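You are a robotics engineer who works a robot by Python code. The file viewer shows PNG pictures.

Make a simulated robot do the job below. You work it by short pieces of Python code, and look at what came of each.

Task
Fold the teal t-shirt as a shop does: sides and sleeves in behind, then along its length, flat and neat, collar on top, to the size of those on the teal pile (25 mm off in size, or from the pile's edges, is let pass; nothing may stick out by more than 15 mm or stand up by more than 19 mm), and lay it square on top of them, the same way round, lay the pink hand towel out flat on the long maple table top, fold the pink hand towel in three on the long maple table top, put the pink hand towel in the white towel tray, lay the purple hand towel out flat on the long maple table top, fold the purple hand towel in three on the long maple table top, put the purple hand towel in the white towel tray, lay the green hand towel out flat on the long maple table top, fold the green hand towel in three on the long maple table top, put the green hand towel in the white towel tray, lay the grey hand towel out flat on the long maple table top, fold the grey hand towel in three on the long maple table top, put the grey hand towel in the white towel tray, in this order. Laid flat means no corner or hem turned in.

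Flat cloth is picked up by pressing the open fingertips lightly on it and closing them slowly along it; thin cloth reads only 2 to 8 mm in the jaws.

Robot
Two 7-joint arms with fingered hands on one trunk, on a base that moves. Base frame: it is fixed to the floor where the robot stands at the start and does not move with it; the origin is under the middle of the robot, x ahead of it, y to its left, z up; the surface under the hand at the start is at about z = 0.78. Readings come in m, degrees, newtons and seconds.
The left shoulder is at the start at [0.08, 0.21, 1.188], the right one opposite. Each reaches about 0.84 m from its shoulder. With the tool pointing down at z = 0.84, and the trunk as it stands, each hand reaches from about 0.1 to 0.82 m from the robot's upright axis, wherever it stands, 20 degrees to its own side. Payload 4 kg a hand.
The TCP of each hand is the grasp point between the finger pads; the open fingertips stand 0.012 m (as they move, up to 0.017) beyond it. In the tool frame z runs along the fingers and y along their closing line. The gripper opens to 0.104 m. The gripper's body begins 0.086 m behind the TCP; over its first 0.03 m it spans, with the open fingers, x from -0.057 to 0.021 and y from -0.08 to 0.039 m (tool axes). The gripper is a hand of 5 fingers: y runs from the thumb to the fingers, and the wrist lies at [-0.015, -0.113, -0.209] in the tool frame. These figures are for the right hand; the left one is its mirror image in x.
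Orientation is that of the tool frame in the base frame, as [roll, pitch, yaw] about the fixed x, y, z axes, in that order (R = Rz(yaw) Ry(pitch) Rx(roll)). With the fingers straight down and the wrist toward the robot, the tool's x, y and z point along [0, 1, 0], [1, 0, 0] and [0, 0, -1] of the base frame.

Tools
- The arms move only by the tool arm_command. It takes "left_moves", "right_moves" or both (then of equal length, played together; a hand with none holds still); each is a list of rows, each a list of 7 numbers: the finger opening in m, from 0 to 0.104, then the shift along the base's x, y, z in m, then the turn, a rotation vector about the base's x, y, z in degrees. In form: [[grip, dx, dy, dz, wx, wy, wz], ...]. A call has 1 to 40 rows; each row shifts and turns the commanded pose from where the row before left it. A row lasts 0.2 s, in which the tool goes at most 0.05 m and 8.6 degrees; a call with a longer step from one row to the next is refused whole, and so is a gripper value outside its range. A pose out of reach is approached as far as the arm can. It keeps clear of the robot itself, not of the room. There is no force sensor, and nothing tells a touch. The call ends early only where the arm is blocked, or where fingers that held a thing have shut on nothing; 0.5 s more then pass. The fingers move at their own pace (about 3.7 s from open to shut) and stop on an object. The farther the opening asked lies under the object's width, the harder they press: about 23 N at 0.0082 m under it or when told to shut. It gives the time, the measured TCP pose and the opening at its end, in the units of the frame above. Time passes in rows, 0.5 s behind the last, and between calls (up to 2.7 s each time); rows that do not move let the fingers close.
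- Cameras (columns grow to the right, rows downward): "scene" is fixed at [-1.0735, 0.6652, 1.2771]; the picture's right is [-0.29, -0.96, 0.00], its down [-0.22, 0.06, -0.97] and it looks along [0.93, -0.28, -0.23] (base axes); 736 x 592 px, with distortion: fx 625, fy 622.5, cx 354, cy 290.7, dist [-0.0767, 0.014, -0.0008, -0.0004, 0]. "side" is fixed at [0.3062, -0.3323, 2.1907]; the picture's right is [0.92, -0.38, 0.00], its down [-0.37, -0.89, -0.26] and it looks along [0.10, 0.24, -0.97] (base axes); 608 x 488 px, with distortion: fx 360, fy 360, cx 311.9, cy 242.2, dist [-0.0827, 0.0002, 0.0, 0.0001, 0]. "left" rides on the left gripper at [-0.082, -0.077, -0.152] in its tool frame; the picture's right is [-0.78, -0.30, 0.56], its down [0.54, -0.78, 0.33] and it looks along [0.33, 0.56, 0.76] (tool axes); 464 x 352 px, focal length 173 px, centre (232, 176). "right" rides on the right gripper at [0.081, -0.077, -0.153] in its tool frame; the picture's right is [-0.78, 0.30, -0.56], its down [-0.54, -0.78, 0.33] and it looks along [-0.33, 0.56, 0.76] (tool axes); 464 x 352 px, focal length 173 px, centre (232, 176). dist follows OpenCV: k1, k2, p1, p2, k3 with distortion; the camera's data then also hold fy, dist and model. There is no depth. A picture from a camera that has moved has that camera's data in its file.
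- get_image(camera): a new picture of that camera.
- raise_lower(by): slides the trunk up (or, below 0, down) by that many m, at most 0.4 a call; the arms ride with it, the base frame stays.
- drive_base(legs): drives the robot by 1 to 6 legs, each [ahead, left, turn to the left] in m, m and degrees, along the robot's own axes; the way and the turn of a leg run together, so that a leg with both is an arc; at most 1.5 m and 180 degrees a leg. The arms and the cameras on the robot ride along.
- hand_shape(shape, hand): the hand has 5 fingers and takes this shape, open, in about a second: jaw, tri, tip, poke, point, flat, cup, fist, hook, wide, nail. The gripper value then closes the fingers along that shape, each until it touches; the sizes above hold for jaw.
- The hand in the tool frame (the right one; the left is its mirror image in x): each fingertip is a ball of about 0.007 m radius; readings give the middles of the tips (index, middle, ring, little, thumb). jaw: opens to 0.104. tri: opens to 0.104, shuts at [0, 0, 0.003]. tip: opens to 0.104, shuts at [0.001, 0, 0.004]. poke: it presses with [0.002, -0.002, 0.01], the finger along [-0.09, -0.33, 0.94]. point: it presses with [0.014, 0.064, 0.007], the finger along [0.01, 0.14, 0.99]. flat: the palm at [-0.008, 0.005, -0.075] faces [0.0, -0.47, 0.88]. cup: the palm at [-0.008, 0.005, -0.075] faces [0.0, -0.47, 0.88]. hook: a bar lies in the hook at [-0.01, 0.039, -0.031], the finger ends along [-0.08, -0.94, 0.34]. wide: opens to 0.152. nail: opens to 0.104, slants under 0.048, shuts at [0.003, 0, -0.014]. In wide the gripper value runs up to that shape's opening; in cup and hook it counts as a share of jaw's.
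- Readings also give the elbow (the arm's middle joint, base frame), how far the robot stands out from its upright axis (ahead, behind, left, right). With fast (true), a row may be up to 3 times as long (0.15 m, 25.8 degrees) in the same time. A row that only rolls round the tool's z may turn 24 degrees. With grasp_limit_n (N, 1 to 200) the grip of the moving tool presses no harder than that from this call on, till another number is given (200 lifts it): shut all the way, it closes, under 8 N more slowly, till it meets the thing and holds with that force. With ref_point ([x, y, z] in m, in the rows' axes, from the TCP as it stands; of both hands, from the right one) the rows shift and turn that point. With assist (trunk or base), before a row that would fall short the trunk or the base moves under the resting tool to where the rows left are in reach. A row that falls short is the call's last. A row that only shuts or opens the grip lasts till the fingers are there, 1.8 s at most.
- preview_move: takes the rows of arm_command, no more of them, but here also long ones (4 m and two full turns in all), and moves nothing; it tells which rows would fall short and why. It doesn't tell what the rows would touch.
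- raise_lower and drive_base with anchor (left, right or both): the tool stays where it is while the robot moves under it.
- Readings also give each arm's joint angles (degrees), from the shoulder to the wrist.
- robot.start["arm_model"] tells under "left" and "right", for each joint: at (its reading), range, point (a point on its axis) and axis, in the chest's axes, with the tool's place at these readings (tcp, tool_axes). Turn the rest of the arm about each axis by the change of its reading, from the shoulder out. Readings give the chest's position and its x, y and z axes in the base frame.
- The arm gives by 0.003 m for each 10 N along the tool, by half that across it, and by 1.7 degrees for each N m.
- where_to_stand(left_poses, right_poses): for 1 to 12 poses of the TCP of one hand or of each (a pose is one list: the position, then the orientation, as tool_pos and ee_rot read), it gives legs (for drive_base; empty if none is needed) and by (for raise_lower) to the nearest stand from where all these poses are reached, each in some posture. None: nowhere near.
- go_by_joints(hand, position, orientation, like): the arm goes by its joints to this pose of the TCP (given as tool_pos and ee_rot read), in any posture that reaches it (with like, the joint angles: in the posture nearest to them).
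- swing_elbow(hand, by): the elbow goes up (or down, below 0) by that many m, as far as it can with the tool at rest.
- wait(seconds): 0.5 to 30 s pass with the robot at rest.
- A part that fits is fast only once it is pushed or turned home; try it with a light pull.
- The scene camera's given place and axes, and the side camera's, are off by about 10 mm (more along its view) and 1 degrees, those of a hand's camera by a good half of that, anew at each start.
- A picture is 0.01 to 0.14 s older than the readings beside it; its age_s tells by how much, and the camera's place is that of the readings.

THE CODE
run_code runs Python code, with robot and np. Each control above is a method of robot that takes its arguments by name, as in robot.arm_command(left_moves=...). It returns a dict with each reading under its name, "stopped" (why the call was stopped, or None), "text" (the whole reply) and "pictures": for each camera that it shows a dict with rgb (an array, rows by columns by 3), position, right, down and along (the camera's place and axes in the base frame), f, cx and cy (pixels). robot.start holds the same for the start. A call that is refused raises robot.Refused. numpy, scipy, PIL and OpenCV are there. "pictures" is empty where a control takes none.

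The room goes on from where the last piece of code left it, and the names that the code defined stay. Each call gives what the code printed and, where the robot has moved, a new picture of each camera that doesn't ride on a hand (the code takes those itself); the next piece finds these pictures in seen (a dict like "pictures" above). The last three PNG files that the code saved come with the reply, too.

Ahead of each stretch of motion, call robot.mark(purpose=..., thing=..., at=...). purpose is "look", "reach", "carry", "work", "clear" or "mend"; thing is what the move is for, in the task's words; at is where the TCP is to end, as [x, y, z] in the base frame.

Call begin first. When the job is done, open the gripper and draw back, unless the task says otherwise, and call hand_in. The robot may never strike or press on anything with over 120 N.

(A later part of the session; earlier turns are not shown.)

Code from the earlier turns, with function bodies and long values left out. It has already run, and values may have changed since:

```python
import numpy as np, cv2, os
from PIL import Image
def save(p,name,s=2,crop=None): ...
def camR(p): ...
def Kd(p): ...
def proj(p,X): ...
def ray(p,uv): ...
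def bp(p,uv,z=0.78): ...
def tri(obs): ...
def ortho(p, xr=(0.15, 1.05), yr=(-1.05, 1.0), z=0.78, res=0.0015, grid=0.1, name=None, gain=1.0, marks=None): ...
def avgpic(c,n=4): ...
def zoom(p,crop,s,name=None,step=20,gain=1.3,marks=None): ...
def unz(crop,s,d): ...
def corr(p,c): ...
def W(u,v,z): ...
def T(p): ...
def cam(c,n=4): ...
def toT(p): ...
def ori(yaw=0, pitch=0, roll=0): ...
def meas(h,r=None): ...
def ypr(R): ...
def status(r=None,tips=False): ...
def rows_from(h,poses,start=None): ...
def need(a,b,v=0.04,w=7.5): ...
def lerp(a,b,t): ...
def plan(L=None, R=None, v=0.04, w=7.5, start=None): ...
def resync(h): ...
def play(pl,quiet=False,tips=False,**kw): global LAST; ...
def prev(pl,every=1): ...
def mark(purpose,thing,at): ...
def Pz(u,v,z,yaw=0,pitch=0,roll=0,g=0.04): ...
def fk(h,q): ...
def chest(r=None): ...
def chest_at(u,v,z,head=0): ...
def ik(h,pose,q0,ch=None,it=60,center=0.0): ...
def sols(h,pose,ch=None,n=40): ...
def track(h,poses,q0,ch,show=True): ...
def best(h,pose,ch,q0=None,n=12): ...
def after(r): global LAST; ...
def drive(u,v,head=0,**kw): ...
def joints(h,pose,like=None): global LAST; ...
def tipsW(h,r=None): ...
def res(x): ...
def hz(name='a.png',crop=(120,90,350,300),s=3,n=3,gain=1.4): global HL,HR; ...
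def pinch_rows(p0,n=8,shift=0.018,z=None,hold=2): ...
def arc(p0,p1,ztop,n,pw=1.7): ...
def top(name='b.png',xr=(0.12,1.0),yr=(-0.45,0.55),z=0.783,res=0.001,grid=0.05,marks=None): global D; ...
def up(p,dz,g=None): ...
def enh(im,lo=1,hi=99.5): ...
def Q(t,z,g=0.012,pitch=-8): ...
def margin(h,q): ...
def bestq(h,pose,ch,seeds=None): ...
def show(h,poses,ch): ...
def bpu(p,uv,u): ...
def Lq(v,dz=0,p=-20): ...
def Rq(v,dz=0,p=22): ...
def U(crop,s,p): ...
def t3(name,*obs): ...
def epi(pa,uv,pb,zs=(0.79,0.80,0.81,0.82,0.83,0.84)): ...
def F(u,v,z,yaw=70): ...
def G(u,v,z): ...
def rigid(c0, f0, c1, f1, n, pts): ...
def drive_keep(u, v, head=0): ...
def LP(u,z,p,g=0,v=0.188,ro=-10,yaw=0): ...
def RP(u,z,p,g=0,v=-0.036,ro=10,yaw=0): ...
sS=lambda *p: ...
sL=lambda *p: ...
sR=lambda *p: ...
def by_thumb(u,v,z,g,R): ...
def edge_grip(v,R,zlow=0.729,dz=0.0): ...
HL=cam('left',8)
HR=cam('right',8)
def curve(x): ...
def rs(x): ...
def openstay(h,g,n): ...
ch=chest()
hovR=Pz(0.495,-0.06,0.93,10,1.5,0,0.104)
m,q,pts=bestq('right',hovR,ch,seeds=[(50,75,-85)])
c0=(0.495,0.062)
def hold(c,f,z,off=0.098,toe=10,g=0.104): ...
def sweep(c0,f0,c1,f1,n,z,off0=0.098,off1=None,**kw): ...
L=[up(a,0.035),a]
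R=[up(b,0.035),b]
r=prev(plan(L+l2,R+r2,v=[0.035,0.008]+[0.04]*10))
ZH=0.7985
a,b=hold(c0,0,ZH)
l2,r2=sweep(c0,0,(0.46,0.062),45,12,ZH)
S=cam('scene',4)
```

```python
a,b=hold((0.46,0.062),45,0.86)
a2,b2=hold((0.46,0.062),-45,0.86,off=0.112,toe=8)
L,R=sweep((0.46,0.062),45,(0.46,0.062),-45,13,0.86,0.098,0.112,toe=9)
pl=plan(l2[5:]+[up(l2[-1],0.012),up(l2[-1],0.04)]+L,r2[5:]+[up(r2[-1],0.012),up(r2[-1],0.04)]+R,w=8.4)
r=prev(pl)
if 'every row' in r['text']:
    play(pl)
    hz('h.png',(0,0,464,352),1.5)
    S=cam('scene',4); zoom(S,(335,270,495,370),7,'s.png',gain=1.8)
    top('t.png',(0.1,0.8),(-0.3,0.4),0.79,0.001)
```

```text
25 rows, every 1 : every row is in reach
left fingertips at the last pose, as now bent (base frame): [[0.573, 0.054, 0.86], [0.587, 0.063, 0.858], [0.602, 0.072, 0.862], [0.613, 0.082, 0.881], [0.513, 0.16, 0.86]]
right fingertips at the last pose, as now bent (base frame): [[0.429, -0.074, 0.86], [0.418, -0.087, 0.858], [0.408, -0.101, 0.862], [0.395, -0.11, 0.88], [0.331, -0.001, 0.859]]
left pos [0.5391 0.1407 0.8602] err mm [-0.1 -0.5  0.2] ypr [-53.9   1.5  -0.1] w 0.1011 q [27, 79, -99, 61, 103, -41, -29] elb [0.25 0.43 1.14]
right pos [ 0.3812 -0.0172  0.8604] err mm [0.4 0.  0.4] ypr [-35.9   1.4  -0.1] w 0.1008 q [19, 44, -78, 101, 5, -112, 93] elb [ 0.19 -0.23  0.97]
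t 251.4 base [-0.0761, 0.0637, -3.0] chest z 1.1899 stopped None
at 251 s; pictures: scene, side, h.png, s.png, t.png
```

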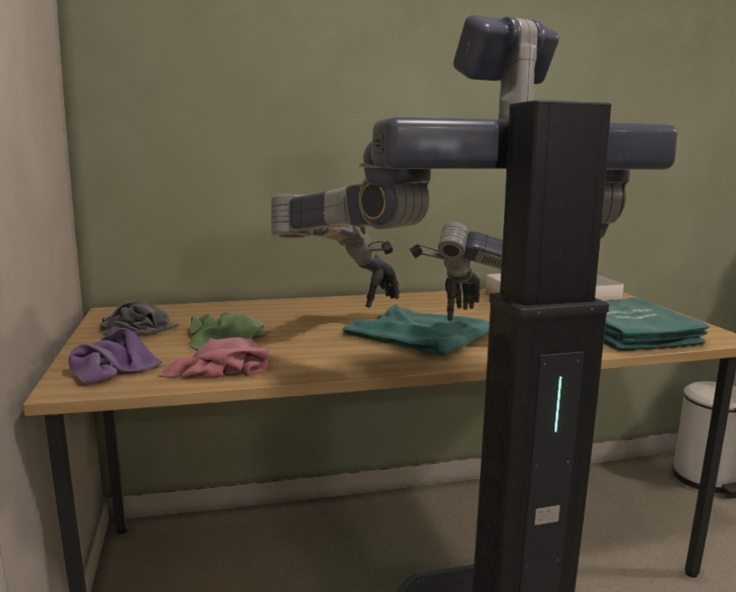

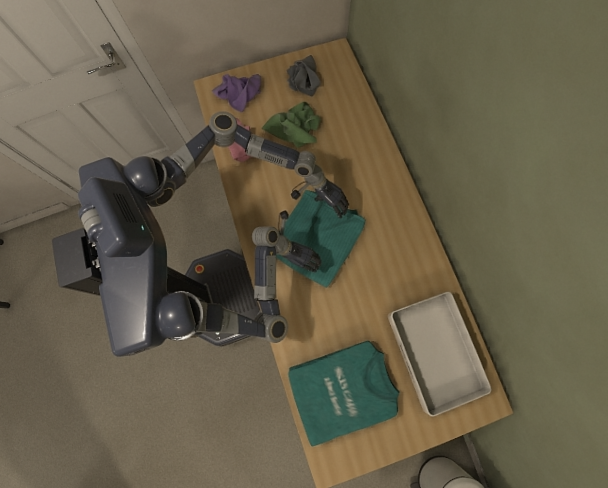

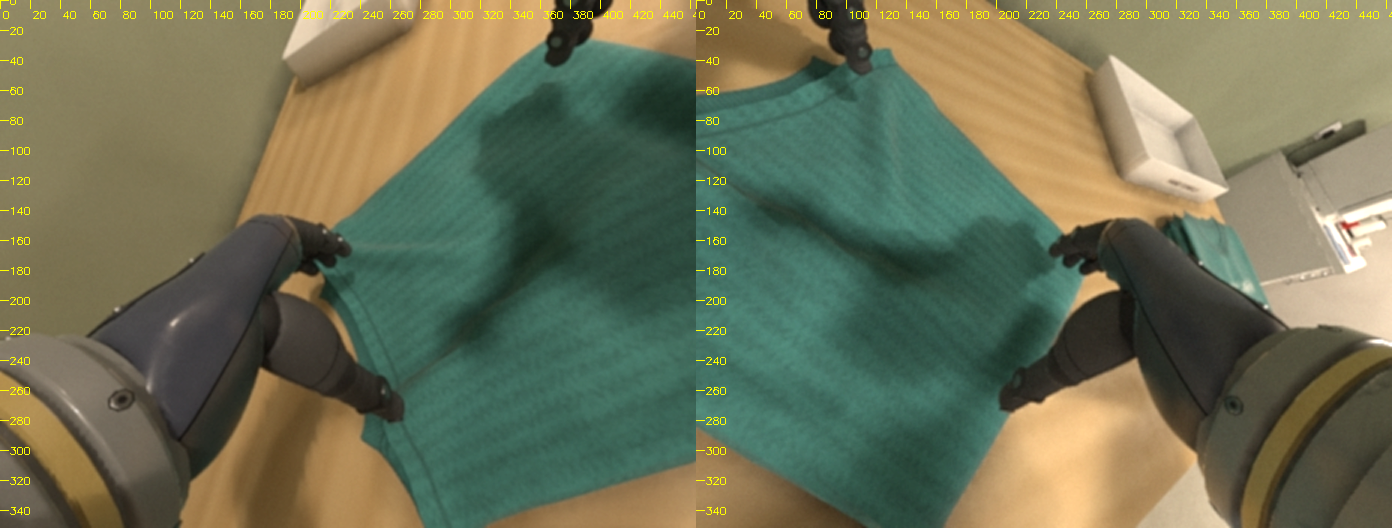

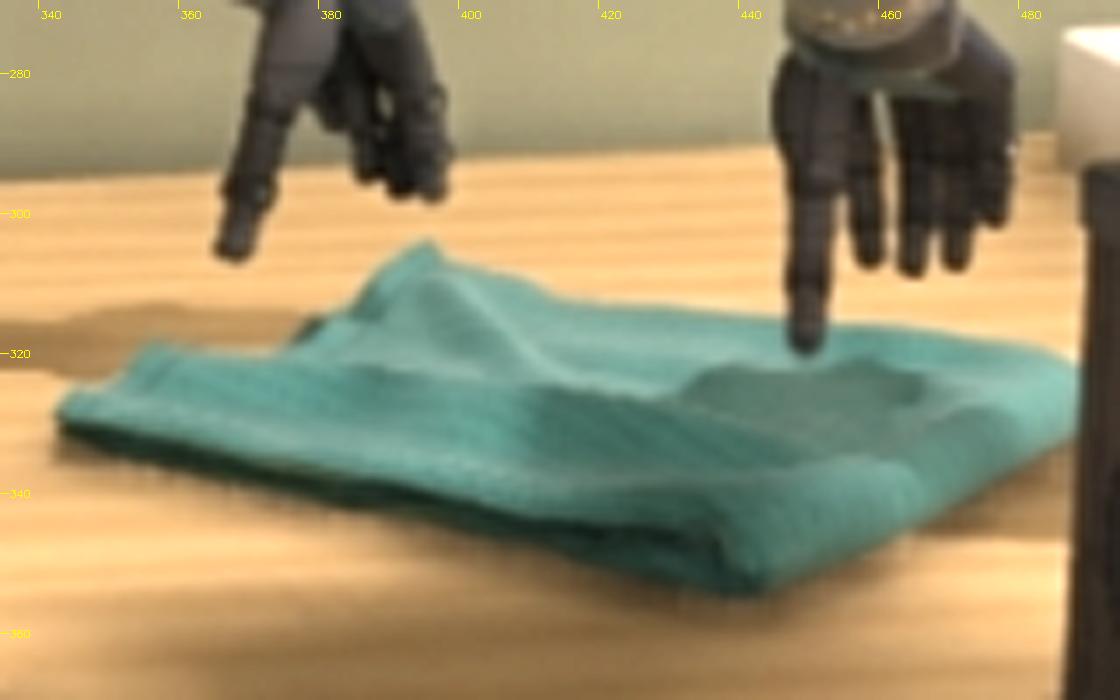

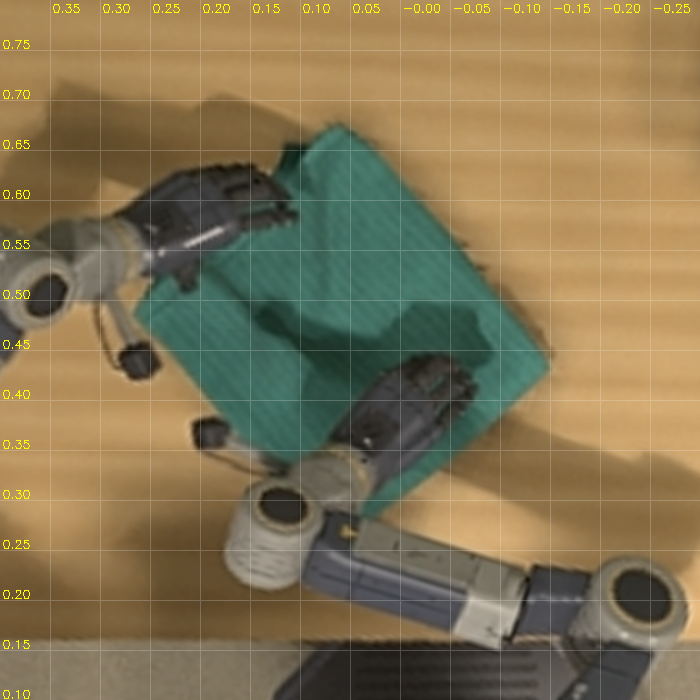

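```python
ZH=0.7975
c1=(0.465,0.06); c2=(0.425,0.06)
a,b=hold(c1,-46,ZH,off=0.112,toe=9)
l2,r2=sweep(c1,-46,c2,50,22,ZH,0.112,0.113,toe=9)
L3,R3=sweep(c2,50,c2,-47,14,0.85,0.113,0.098,toe=10)
pa=plan([up(a,0.02),a],[up(b,0.02),b],v=[0.025,0.007])
pl=plan([up(a,0.02),a]+l2,[up(b,0.02),b]+r2,v=[0.025,0.007]+[0.04]*22)
r=prev(pl)
if 'every row' in r['text']:
    mark('reach','teal t-shirt',b[0]); play(pa,tips=True)
    mark('work','teal t-shirt',r2[-1][0]); play(plan(l2,r2))
    hz('h.png',(0,0,464,352),1.5)
    S=cam('scene',4); zoom(S,(335,270,495,370),7,'s.png',gain=1.8)
    top('t.png',(0.1,0.8),(-0.3,0.4),0.79,0.001)
```

```text
27 rows, every 1 : every row is in reach
left fingertips at the last pose, as now bent (base frame): [[0.396, 0.142, 0.797], [0.386, 0.156, 0.795], [0.375, 0.169, 0.799], [0.364, 0.179, 0.818], [0.298, 0.075, 0.794]]
right fingertips at the last pose, as now bent (base frame): [[0.538, 0.006, 0.797], [0.553, -0.003, 0.795], [0.567, -0.011, 0.799], [0.578, -0.023, 0.818], [0.476, -0.094, 0.795]]
left pos [0.5457 0.1373 0.7984] err mm [ 0.2 -0.5  0.9] ypr [-55.2   1.3  -0.2] w 0.1011 q [23, 71, -98, 51, 105, -39, -40] elb [0.25 0.4  1.1 ]
   tips [[-0.0057, 0.0595, 0.0021], [0.0114, 0.0583, 0.0049], [0.0275, 0.0585, 0.0006], [0.0441, 0.0574, -0.0192], [-0.0003, -0.0606, 0.0004]] low z [0.7907 0.7878 0.792  0.8117 0.7896]
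right pos [ 0.3846 -0.0174  0.7984] err mm [0.1 0.4 0.9] ypr [-36.9   1.4  -0.1] w 0.0955 q [21, 39, -83, 93, 0, -103, 96] elb [ 0.17 -0.23  0.95]
   tips [[0.0066, 0.0588, 0.0021], [-0.0111, 0.0588, 0.0032], [-0.028, 0.06, 0.0001], [-0.0429, 0.057, -0.0194], [0.0001, -0.0609, 0.0013]] low z [0.7907 0.7897 0.7928 0.8123 0.7886]
t 252.9 base [-0.0761, 0.0637, -3.0] chest z 1.1893 stopped None
left pos [0.3375 0.1323 0.7984] err mm [-0.9 -0.4  0.9] ypr [40.8  1.3  0.2] w 0.091 q [18, 51, -99, 98, 18, -108, 119] elb [0.21 0.37 1.  ]
right pos [ 0.5122 -0.013   0.798 ] err mm [ 0.7 -0.3  0.5] ypr [58.9  1.5  0.1] w 0.0917 q [31, 66, -92, 62, 91, -44, -36] elb [ 0.23 -0.3   1.06]
t 257.5 base [-0.0761, 0.0637, -3.0] chest z 1.1887 stopped None
at 258 s; pictures: scene, side, h.png, s.png, t.png
```

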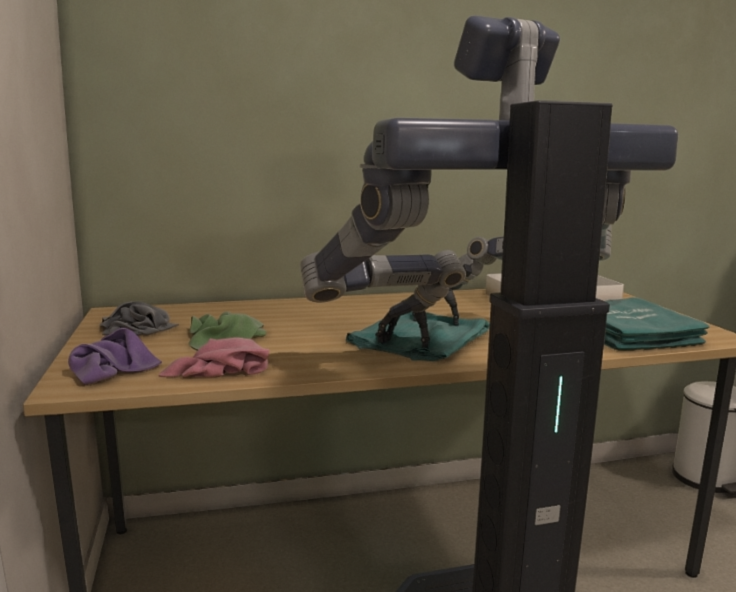

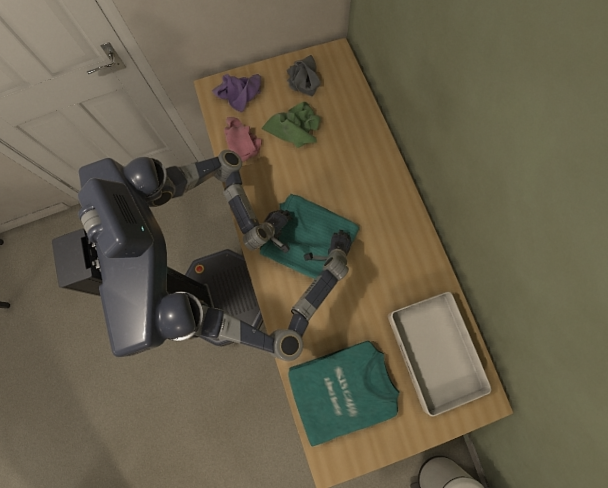

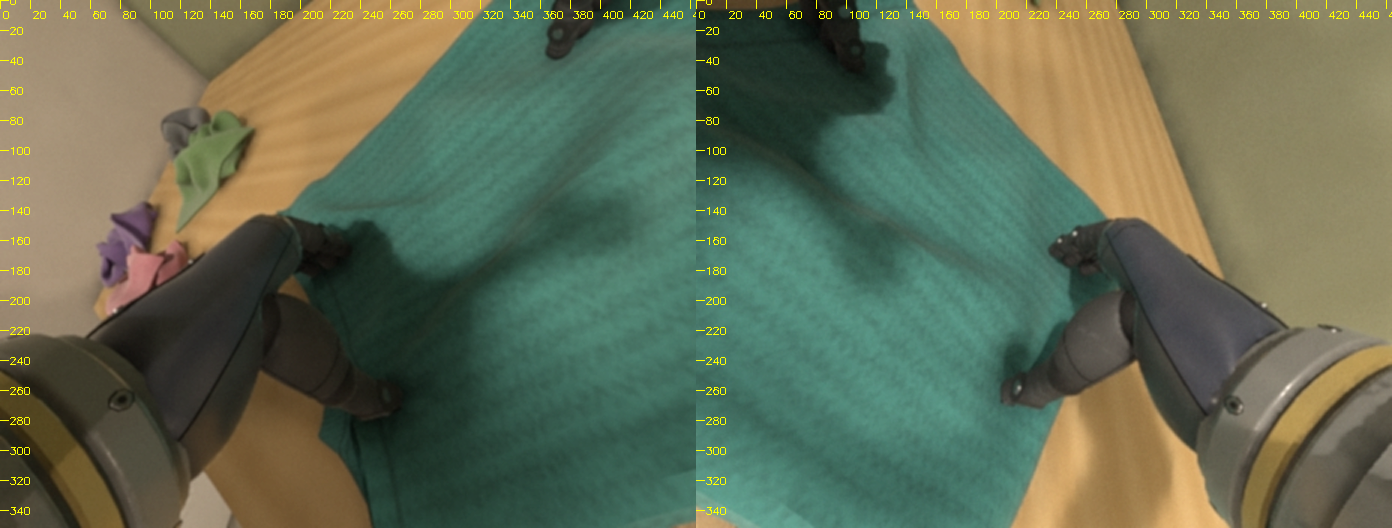

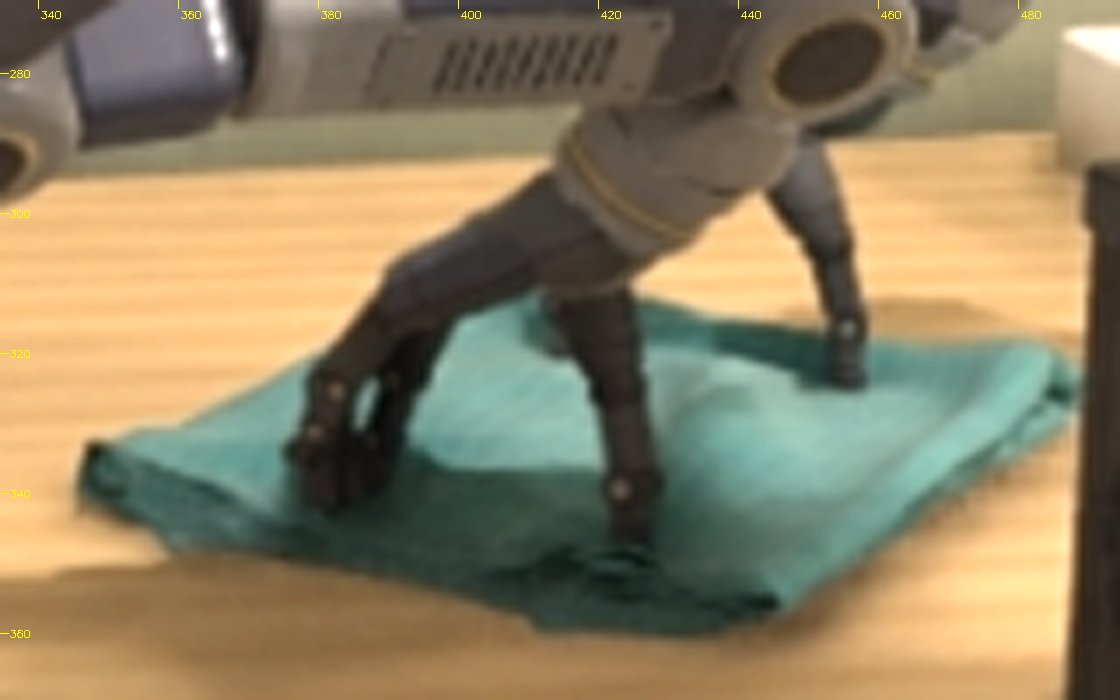

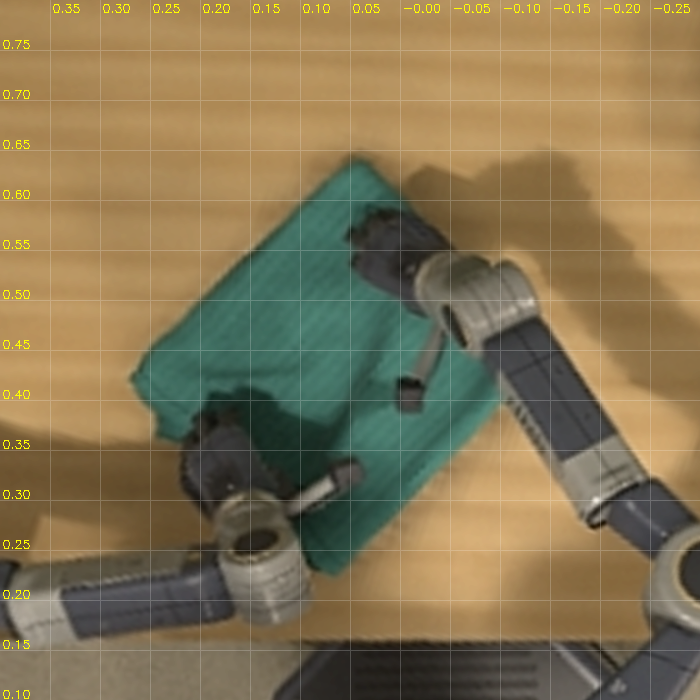

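```python
ZH=0.7985
e=np.array([np.cos(np.radians(-47)),np.sin(np.radians(-47))])
c3=np.array([0.432,0.058])-0.012*e; c4=(0.36,0.06)
L3,R3=sweep(c2,50,c3,-47,13,0.84,0.113,0.098,toe=10)
a,b=hold(c3,-47,ZH)
l4,r4=sweep(c3,-47,c4,2,12,ZH)
La=[up(l2[-1],0.012),up(l2[-1],0.04)]+L3+[up(a,0.018),a]; Ra=[up(r2[-1],0.012),up(r2[-1],0.04)]+R3+[up(b,0.018),b]
va=[0.04]*15+[0.03,0.007]
r=prev(plan(La+l4,Ra+r4,v=va+[0.04]*12,w=8.4))
if 'every row' in r['text']:
    mark('reach','teal t-shirt',b[0]); play(plan(La,Ra,v=va,w=8.4),tips=True)
    mark('work','teal t-shirt',r4[-1][0]); play(plan(l4,r4))
    hz('h.png',(0,0,464,352),1.5)
    S=cam('scene',4); zoom(S,(345,280,505,380),7,'s.png',gain=1.8)
    top('t.png',(0.1,0.8),(-0.3,0.4),0.79,0.001)
```

```text
36 rows, every 1 : every row is in reach
left fingertips at the last pose, as now bent (base frame): [[0.422, 0.117, 0.798], [0.425, 0.134, 0.796], [0.428, 0.15, 0.8], [0.429, 0.166, 0.819], [0.312, 0.145, 0.795]]
right fingertips at the last pose, as now bent (base frame): [[0.418, -0.046, 0.798], [0.421, -0.063, 0.796], [0.424, -0.08, 0.8], [0.423, -0.095, 0.819], [0.305, -0.069, 0.796]]
left pos [0.4954 0.1328 0.7995] err mm [-0.1 -0.8  1. ] ypr [-57.2   1.6  -0.1] w 0.1011 q [30, 73, -104, 66, 99, -35, -31] elb [0.23 0.44 1.1 ]
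   tips [[-0.0057, 0.0595, 0.0021], [0.0114, 0.0583, 0.0049], [0.0275, 0.0585, 0.0006], [0.0441, 0.0574, -0.0192], [0.0007, -0.0587, 0.0026]] low z [0.7921 0.7892 0.7935 0.8132 0.7883]
right pos [3.525e-01 2.000e-04 7.996e-01] err mm [0.4 0.2 1.1] ypr [-37.2   1.6   0.3] w 0.1011 q [19, 44, -92, 97, 7, -108, 108] elb [ 0.19 -0.24  0.97]
   tips [[0.0066, 0.0588, 0.0021], [-0.0119, 0.0601, 0.0039], [-0.028, 0.06, 0.0001], [-0.0429, 0.057, -0.0194], [0.0004, -0.06, 0.0021]] low z [0.7922 0.7903 0.794  0.8134 0.7888]
t 266.2 base [-0.0761, 0.0637, -3.0] chest z 1.1894 stopped None
left pos [0.356  0.1569 0.7997] err mm [-0.6 -1.   1.2] ypr [-8.2  1.4 -0.2] w 0.1011 q [48, 57, -113, 110, 15, -67, 72] elb [0.15 0.48 1.03]
right pos [ 0.364  -0.039   0.7995] err mm [ 0.6 -1.1  1. ] ypr [11.8  1.4 -0.2] w 0.0914 q [49, 62, -115, 109, 17, -62, 72] elb [ 0.17 -0.36  1.06]
t 269.1 base [-0.0761, 0.0637, -3.0] chest z 1.1891 stopped None
at 270 s; pictures: scene, side, h.png, s.png, t.png
```

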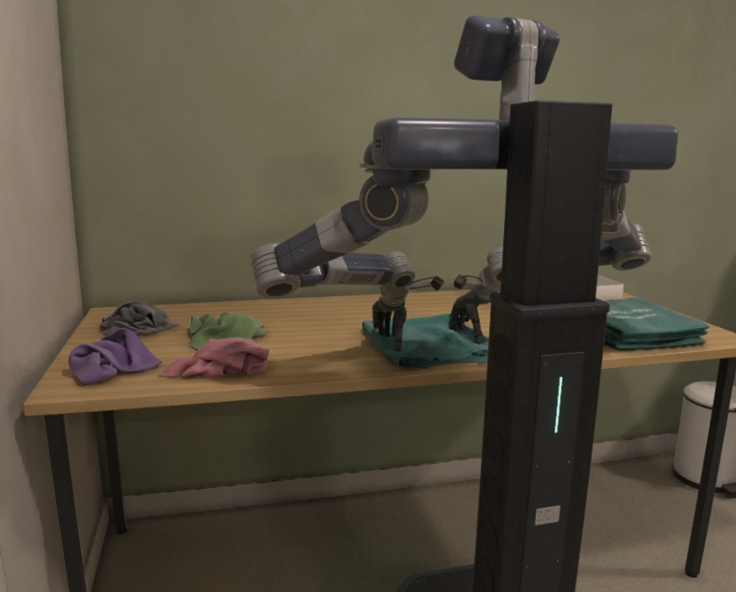

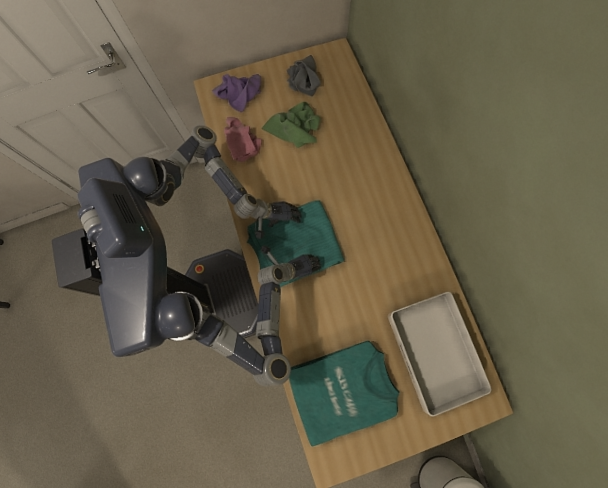

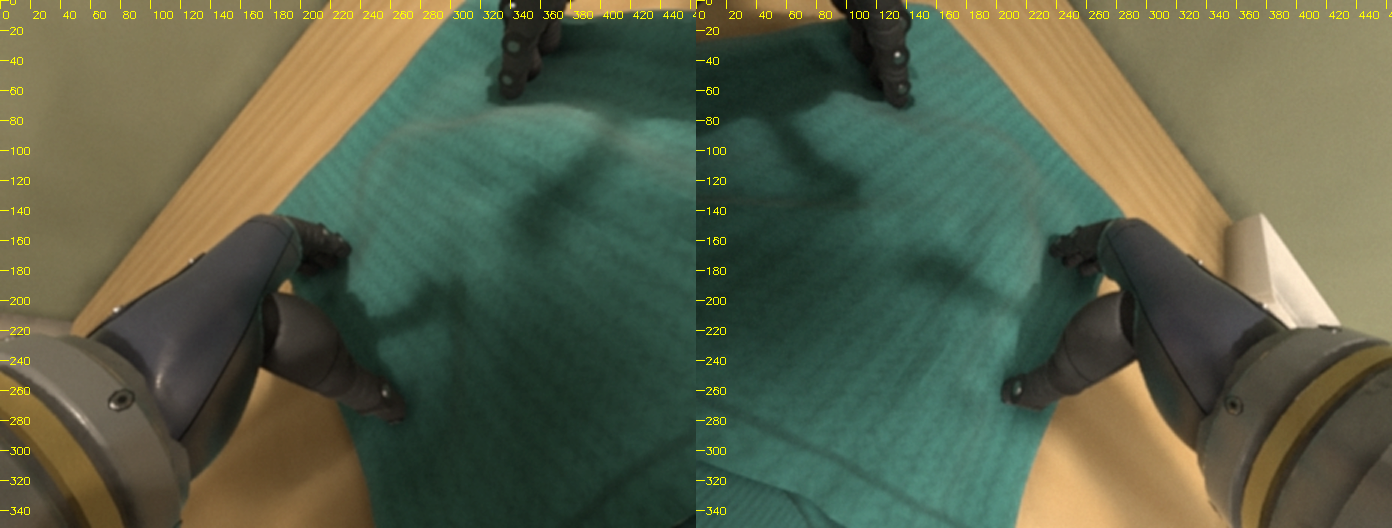

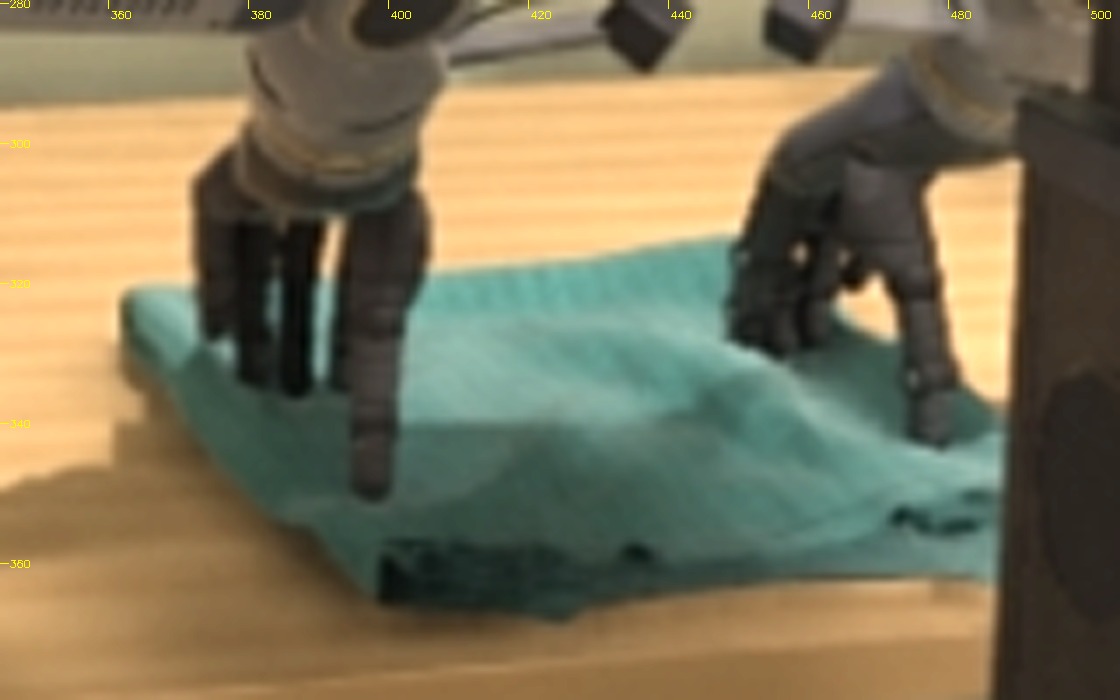

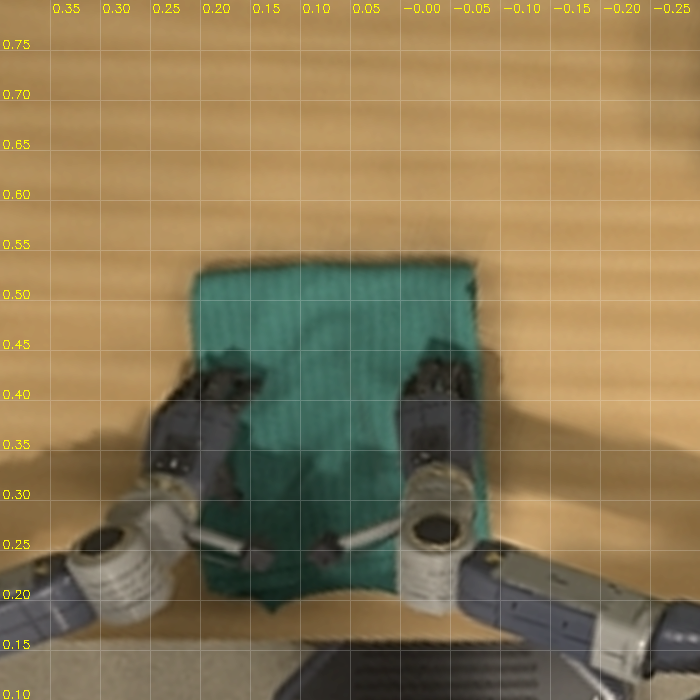

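```python
c5=(0.262,0.06)
l5,r5=sweep(c4,2,c5,0,7,ZH)
L=l5+[l5[-1],up(l5[-1],0.012),Pz(0.27,0.17,0.85,-8,5,0,0.104),Pz(0.33,0.19,0.90,0,15,-5,0.09)]
R=r5+[r5[-1],up(r5[-1],0.012),Pz(0.27,-0.05,0.85,8,5,0,0.104),Pz(0.33,-0.07,0.90,0,15,5,0.09)]
pl=plan(L,R,v=[0.04]*9+[0.025,0.03])
r=prev(pl)
if 'every row' in r['text']:
    mark('work','teal t-shirt',r5[-1][0]); play(plan(l5,r5))
    S=cam('scene',4); zoom(S,(345,290,505,400),7,'s.png',gain=1.8)
    top('t.png',(0.0,0.6),(-0.3,0.4),0.79,0.0008)
```

```text
14 rows, every 1 : every row is in reach
left fingertips at the last pose, as now bent (base frame): [[0.397, 0.159, 0.914], [0.399, 0.175, 0.911], [0.4, 0.193, 0.913], [0.394, 0.21, 0.93], [0.283, 0.172, 0.883]]
right fingertips at the last pose, as now bent (base frame): [[0.382, -0.088, 0.914], [0.382, -0.105, 0.911], [0.382, -0.122, 0.913], [0.373, -0.138, 0.929], [0.271, -0.086, 0.885]]
left pos [0.2613 0.1572 0.7997] err mm [-0.7 -0.8  1.2] ypr [-9.9  1.5 -0.2] w 0.0963 q [58, 54, -130, 124, 0, -74, 80] elb [0.12 0.49 1.02]
right pos [ 0.2631 -0.0386  0.7995] err mm [ 1.1 -0.6  1. ] ypr [10.1  1.3  0.4] w 0.0914 q [58, 57, -132, 124, 1, -73, 83] elb [ 0.13 -0.37  1.03]
t 273.9 base [-0.0761, 0.0637, -3.0] chest z 1.1892 stopped None
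at 274 s; pictures: scene, side, s.png, t.png
```

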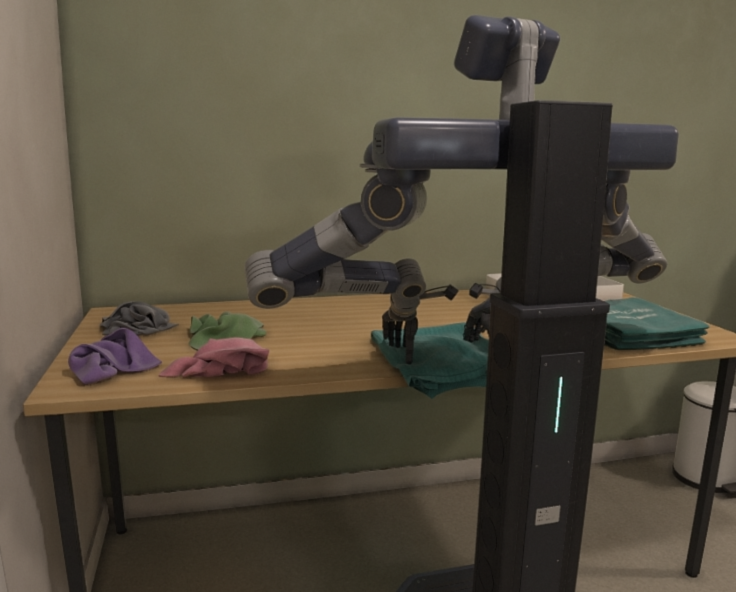

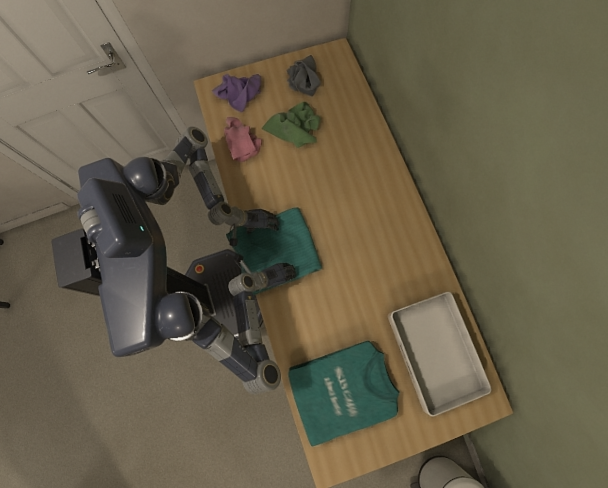

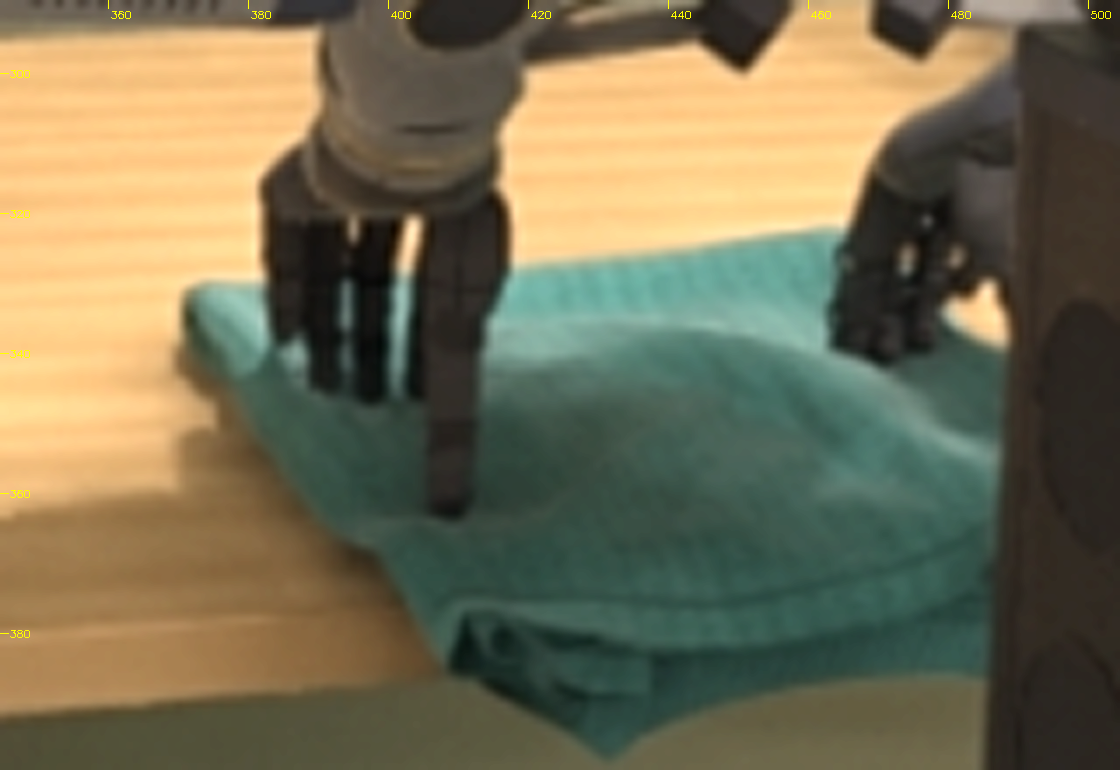

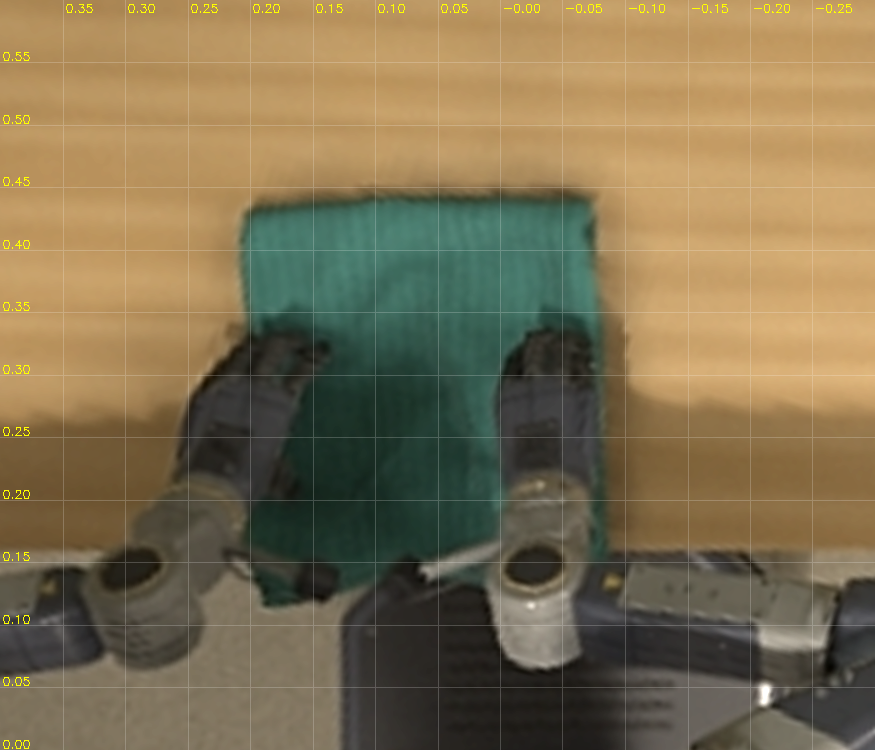

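```python
l6,r6=sweep(c5,0,(0.258,0.06),-2.5,2,ZH)
L=l6+[l6[-1],up(l6[-1],0.012),Pz(0.275,0.17,0.845,-8,8,0,0.104),Pz(0.36,0.19,0.89,0,30,-8,0.09)]
R=r6+[r6[-1],up(r6[-1],0.012),Pz(0.275,-0.05,0.845,8,8,0,0.104),Pz(0.36,-0.07,0.89,0,30,8,0.09)]
pl=plan(L,R,v=[0.04]*4+[0.025,0.035])
r=prev(pl)
if 'every row' in r['text']:
    mark('clear','teal t-shirt',R[-1][0]); play(pl)
    mark('reach','teal t-shirt',(0.07,-0.05,0.80))
    drive(-0.43,0.06,0)
    pl=plan([LP(0.06,0.81,60,0.085,v=0.175)],[RP(0.06,0.81,60,0.085,v=-0.058)])
    r=prev(pl)
    if 'every row' in r['text']:
        play(pl)
        hz('h.png',(100,20,464,330),2)
        S=cam('scene',4); zoom(S,(365,310,525,420),7,'s.png',gain=1.8)
        top('t.png',(0.0,0.6),(-0.3,0.4),0.79,0.0008)
```

```text
10 rows, every 1 : every row is in reach
left fingertips at the last pose, as now bent (base frame): [[0.421, 0.157, 0.919], [0.424, 0.173, 0.915], [0.425, 0.191, 0.916], [0.416, 0.209, 0.93], [0.323, 0.168, 0.861]]
right fingertips at the last pose, as now bent (base frame): [[0.407, -0.09, 0.918], [0.408, -0.106, 0.915], [0.407, -0.124, 0.917], [0.395, -0.141, 0.93], [0.309, -0.088, 0.861]]
left pos [0.359  0.1888 0.8904] err mm [-1.  -1.2  0.4] ypr [-0.2 30.  -7.9] w 0.0889 q [70, 57, -130, 125, -29, -63, 94] elb [0.07 0.52 1.04]
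right pos [ 0.3603 -0.0702  0.8903] err mm [ 0.3 -0.2  0.3] ypr [ 0.  29.8  8.2] w 0.0889 q [71, 59, -132, 126, -29, -63, 97] elb [ 0.08 -0.4   1.05]
t 278.9 base [-0.0761, 0.0637, -3.0] chest z 1.1894 stopped None
left pos [0.012  0.1897 0.8889] err mm [0. 0. 0.] ypr [-0.2 29.8 -7.8] w 0.0906 q [70, 57, -130, 125, -29, -62, 94] elb [-0.28  0.52  1.04]
right pos [ 0.0133 -0.0697  0.8888] err mm [0. 0. 0.] ypr [-0.1 29.7  8.1] w 0.0899 q [70, 59, -132, 125, -29, -63, 97] elb [-0.27 -0.4   1.05]
t 281.3 base [-0.4265, 0.0855, -2.9] chest z 1.1893 stopped None
base T [-0.431  0.058  0.   ]
5 rows, every 1 : every row is in reach
left fingertips at the last pose, as now bent (base frame): [[0.097, 0.163, 0.855], [0.101, 0.18, 0.853], [0.101, 0.197, 0.854], [0.09, 0.216, 0.861], [0.045, 0.173, 0.763]]
right fingertips at the last pose, as now bent (base frame): [[0.083, -0.056, 0.853], [0.085, -0.073, 0.853], [0.083, -0.09, 0.854], [0.069, -0.108, 0.86], [0.031, -0.059, 0.763]]
left pos [0.0583 0.1759 0.8111] err mm [-1.7  0.9  1.1] ypr [  0.1  60.3 -10.3] w 0.0864 q [66, 39, -140, 84, -89, -66, 138] elb [-0.29  0.46  0.97]
right pos [ 0.0583 -0.0579  0.811 ] err mm [-1.7  0.1  1. ] ypr [ 0.2 60.1 10.1] w 0.084 q [67, 41, -142, 85, -88, -68, 138] elb [-0.28 -0.34  0.97]
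t 283.2 base [-0.4253, 0.0901, -2.9] chest z 1.1894 stopped None
at 283 s; pictures: scene, side, h.png, s.png, t.png
```

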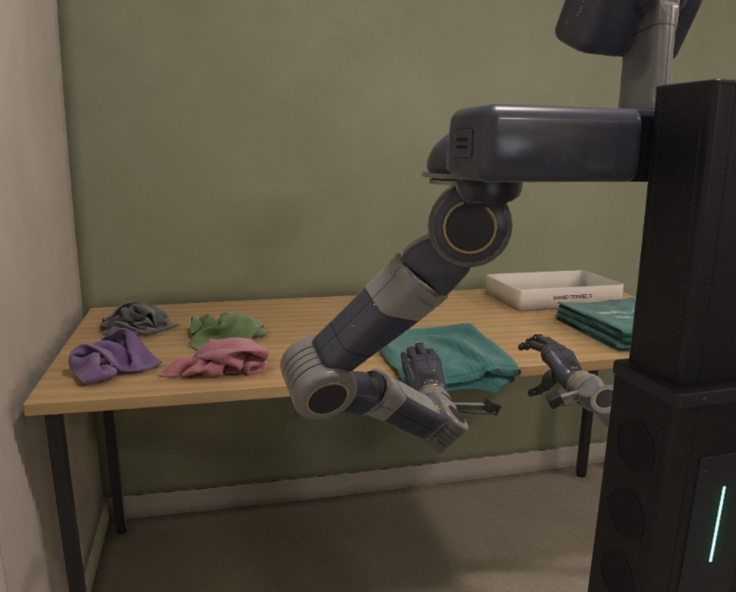

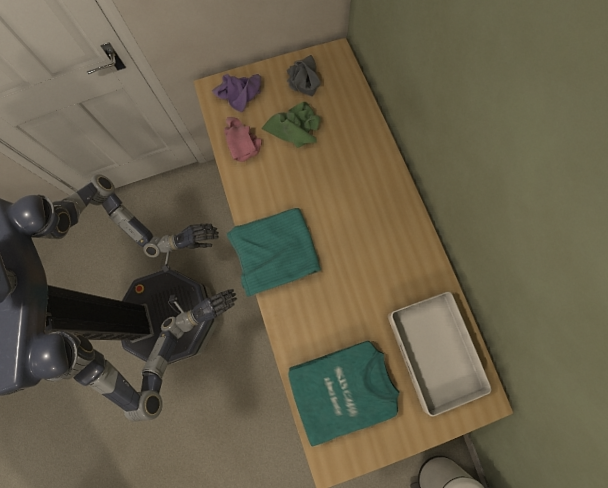

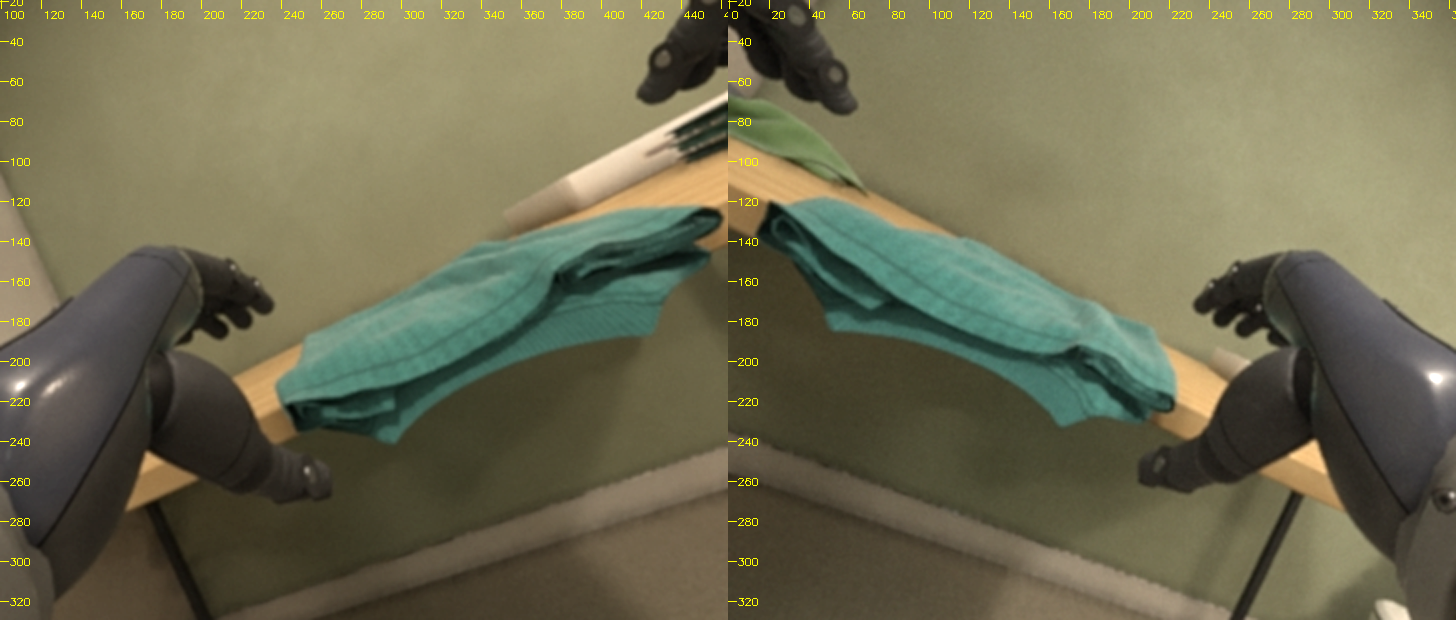

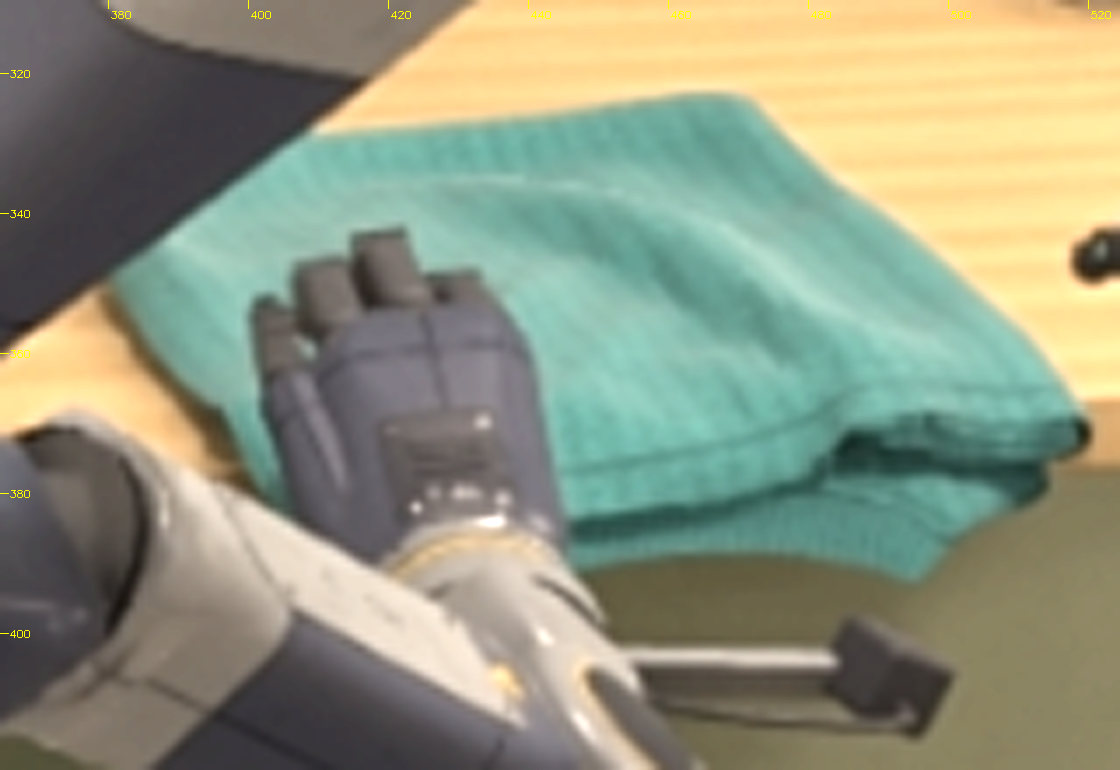

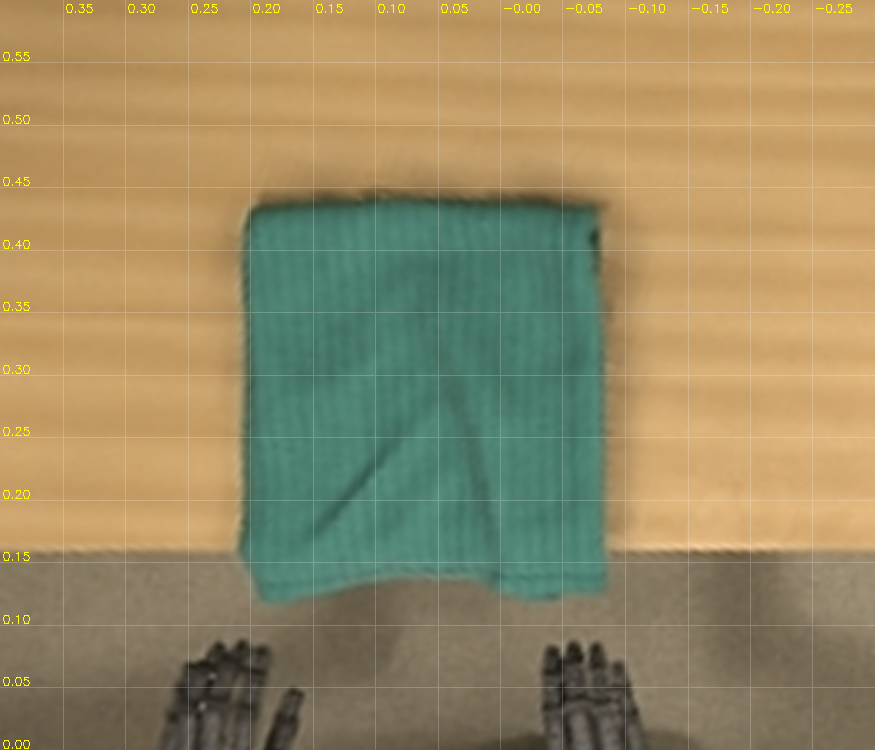

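```python
Image.fromarray(np.hstack([zoom(HL,(225,180,325,260),7,gain=1.7,step=10),zoom(HR,(140,170,240,250),7,gain=1.7,step=10)])).save('a.png')
Image.fromarray(np.hstack([zoom(HR,(0,110,100,190),7,gain=1.7,step=10),zoom(HL,(364,110,464,190),7,gain=1.7,step=10)])).save('b.png')
t3('collar tip L',(HL,(296.5,241)),(HR,(51,184)))
t3('collar tip R',(HL,(426.5,186)),(HR,(166,232)),(S,(496,392)))
t3('shoulder L',(HL,(248,234)),(HR,(16,136)))
t3('shoulder R',(HL,(454,149)),(HR,(208,228)),(S,(514,379)))
t3('hem L',(HL,(243,220)),(HR,(22,121)))
t3('hem R',(HL,(460,128)),(HR,(222,222)),(S,(520,372)))
```

```text
collar tip L [0.13  0.142 0.729] [[0.1, 0.2], [0.2, -0.2]]
collar tip R [ 0.11  -0.01   0.738] [[0.7, 0.7], [-0.2, 0.1], [-0.0, -0.5]]
shoulder L [0.13  0.199 0.764] [[0.1, 0.1], [0.1, -0.1]]
shoulder R [ 0.126 -0.061  0.759] [[0.0, -0.9], [-1.0, 1.3], [-0.0, -0.6]]
hem L [0.119 0.193 0.786] [[0.4, 0.9], [0.8, -0.9]]
hem R [ 0.123 -0.074  0.777] [[1.0, -0.1], [-1.2, 0.7], [0.2, -0.9]]
at 283 s; pictures: a.png, b.png
```

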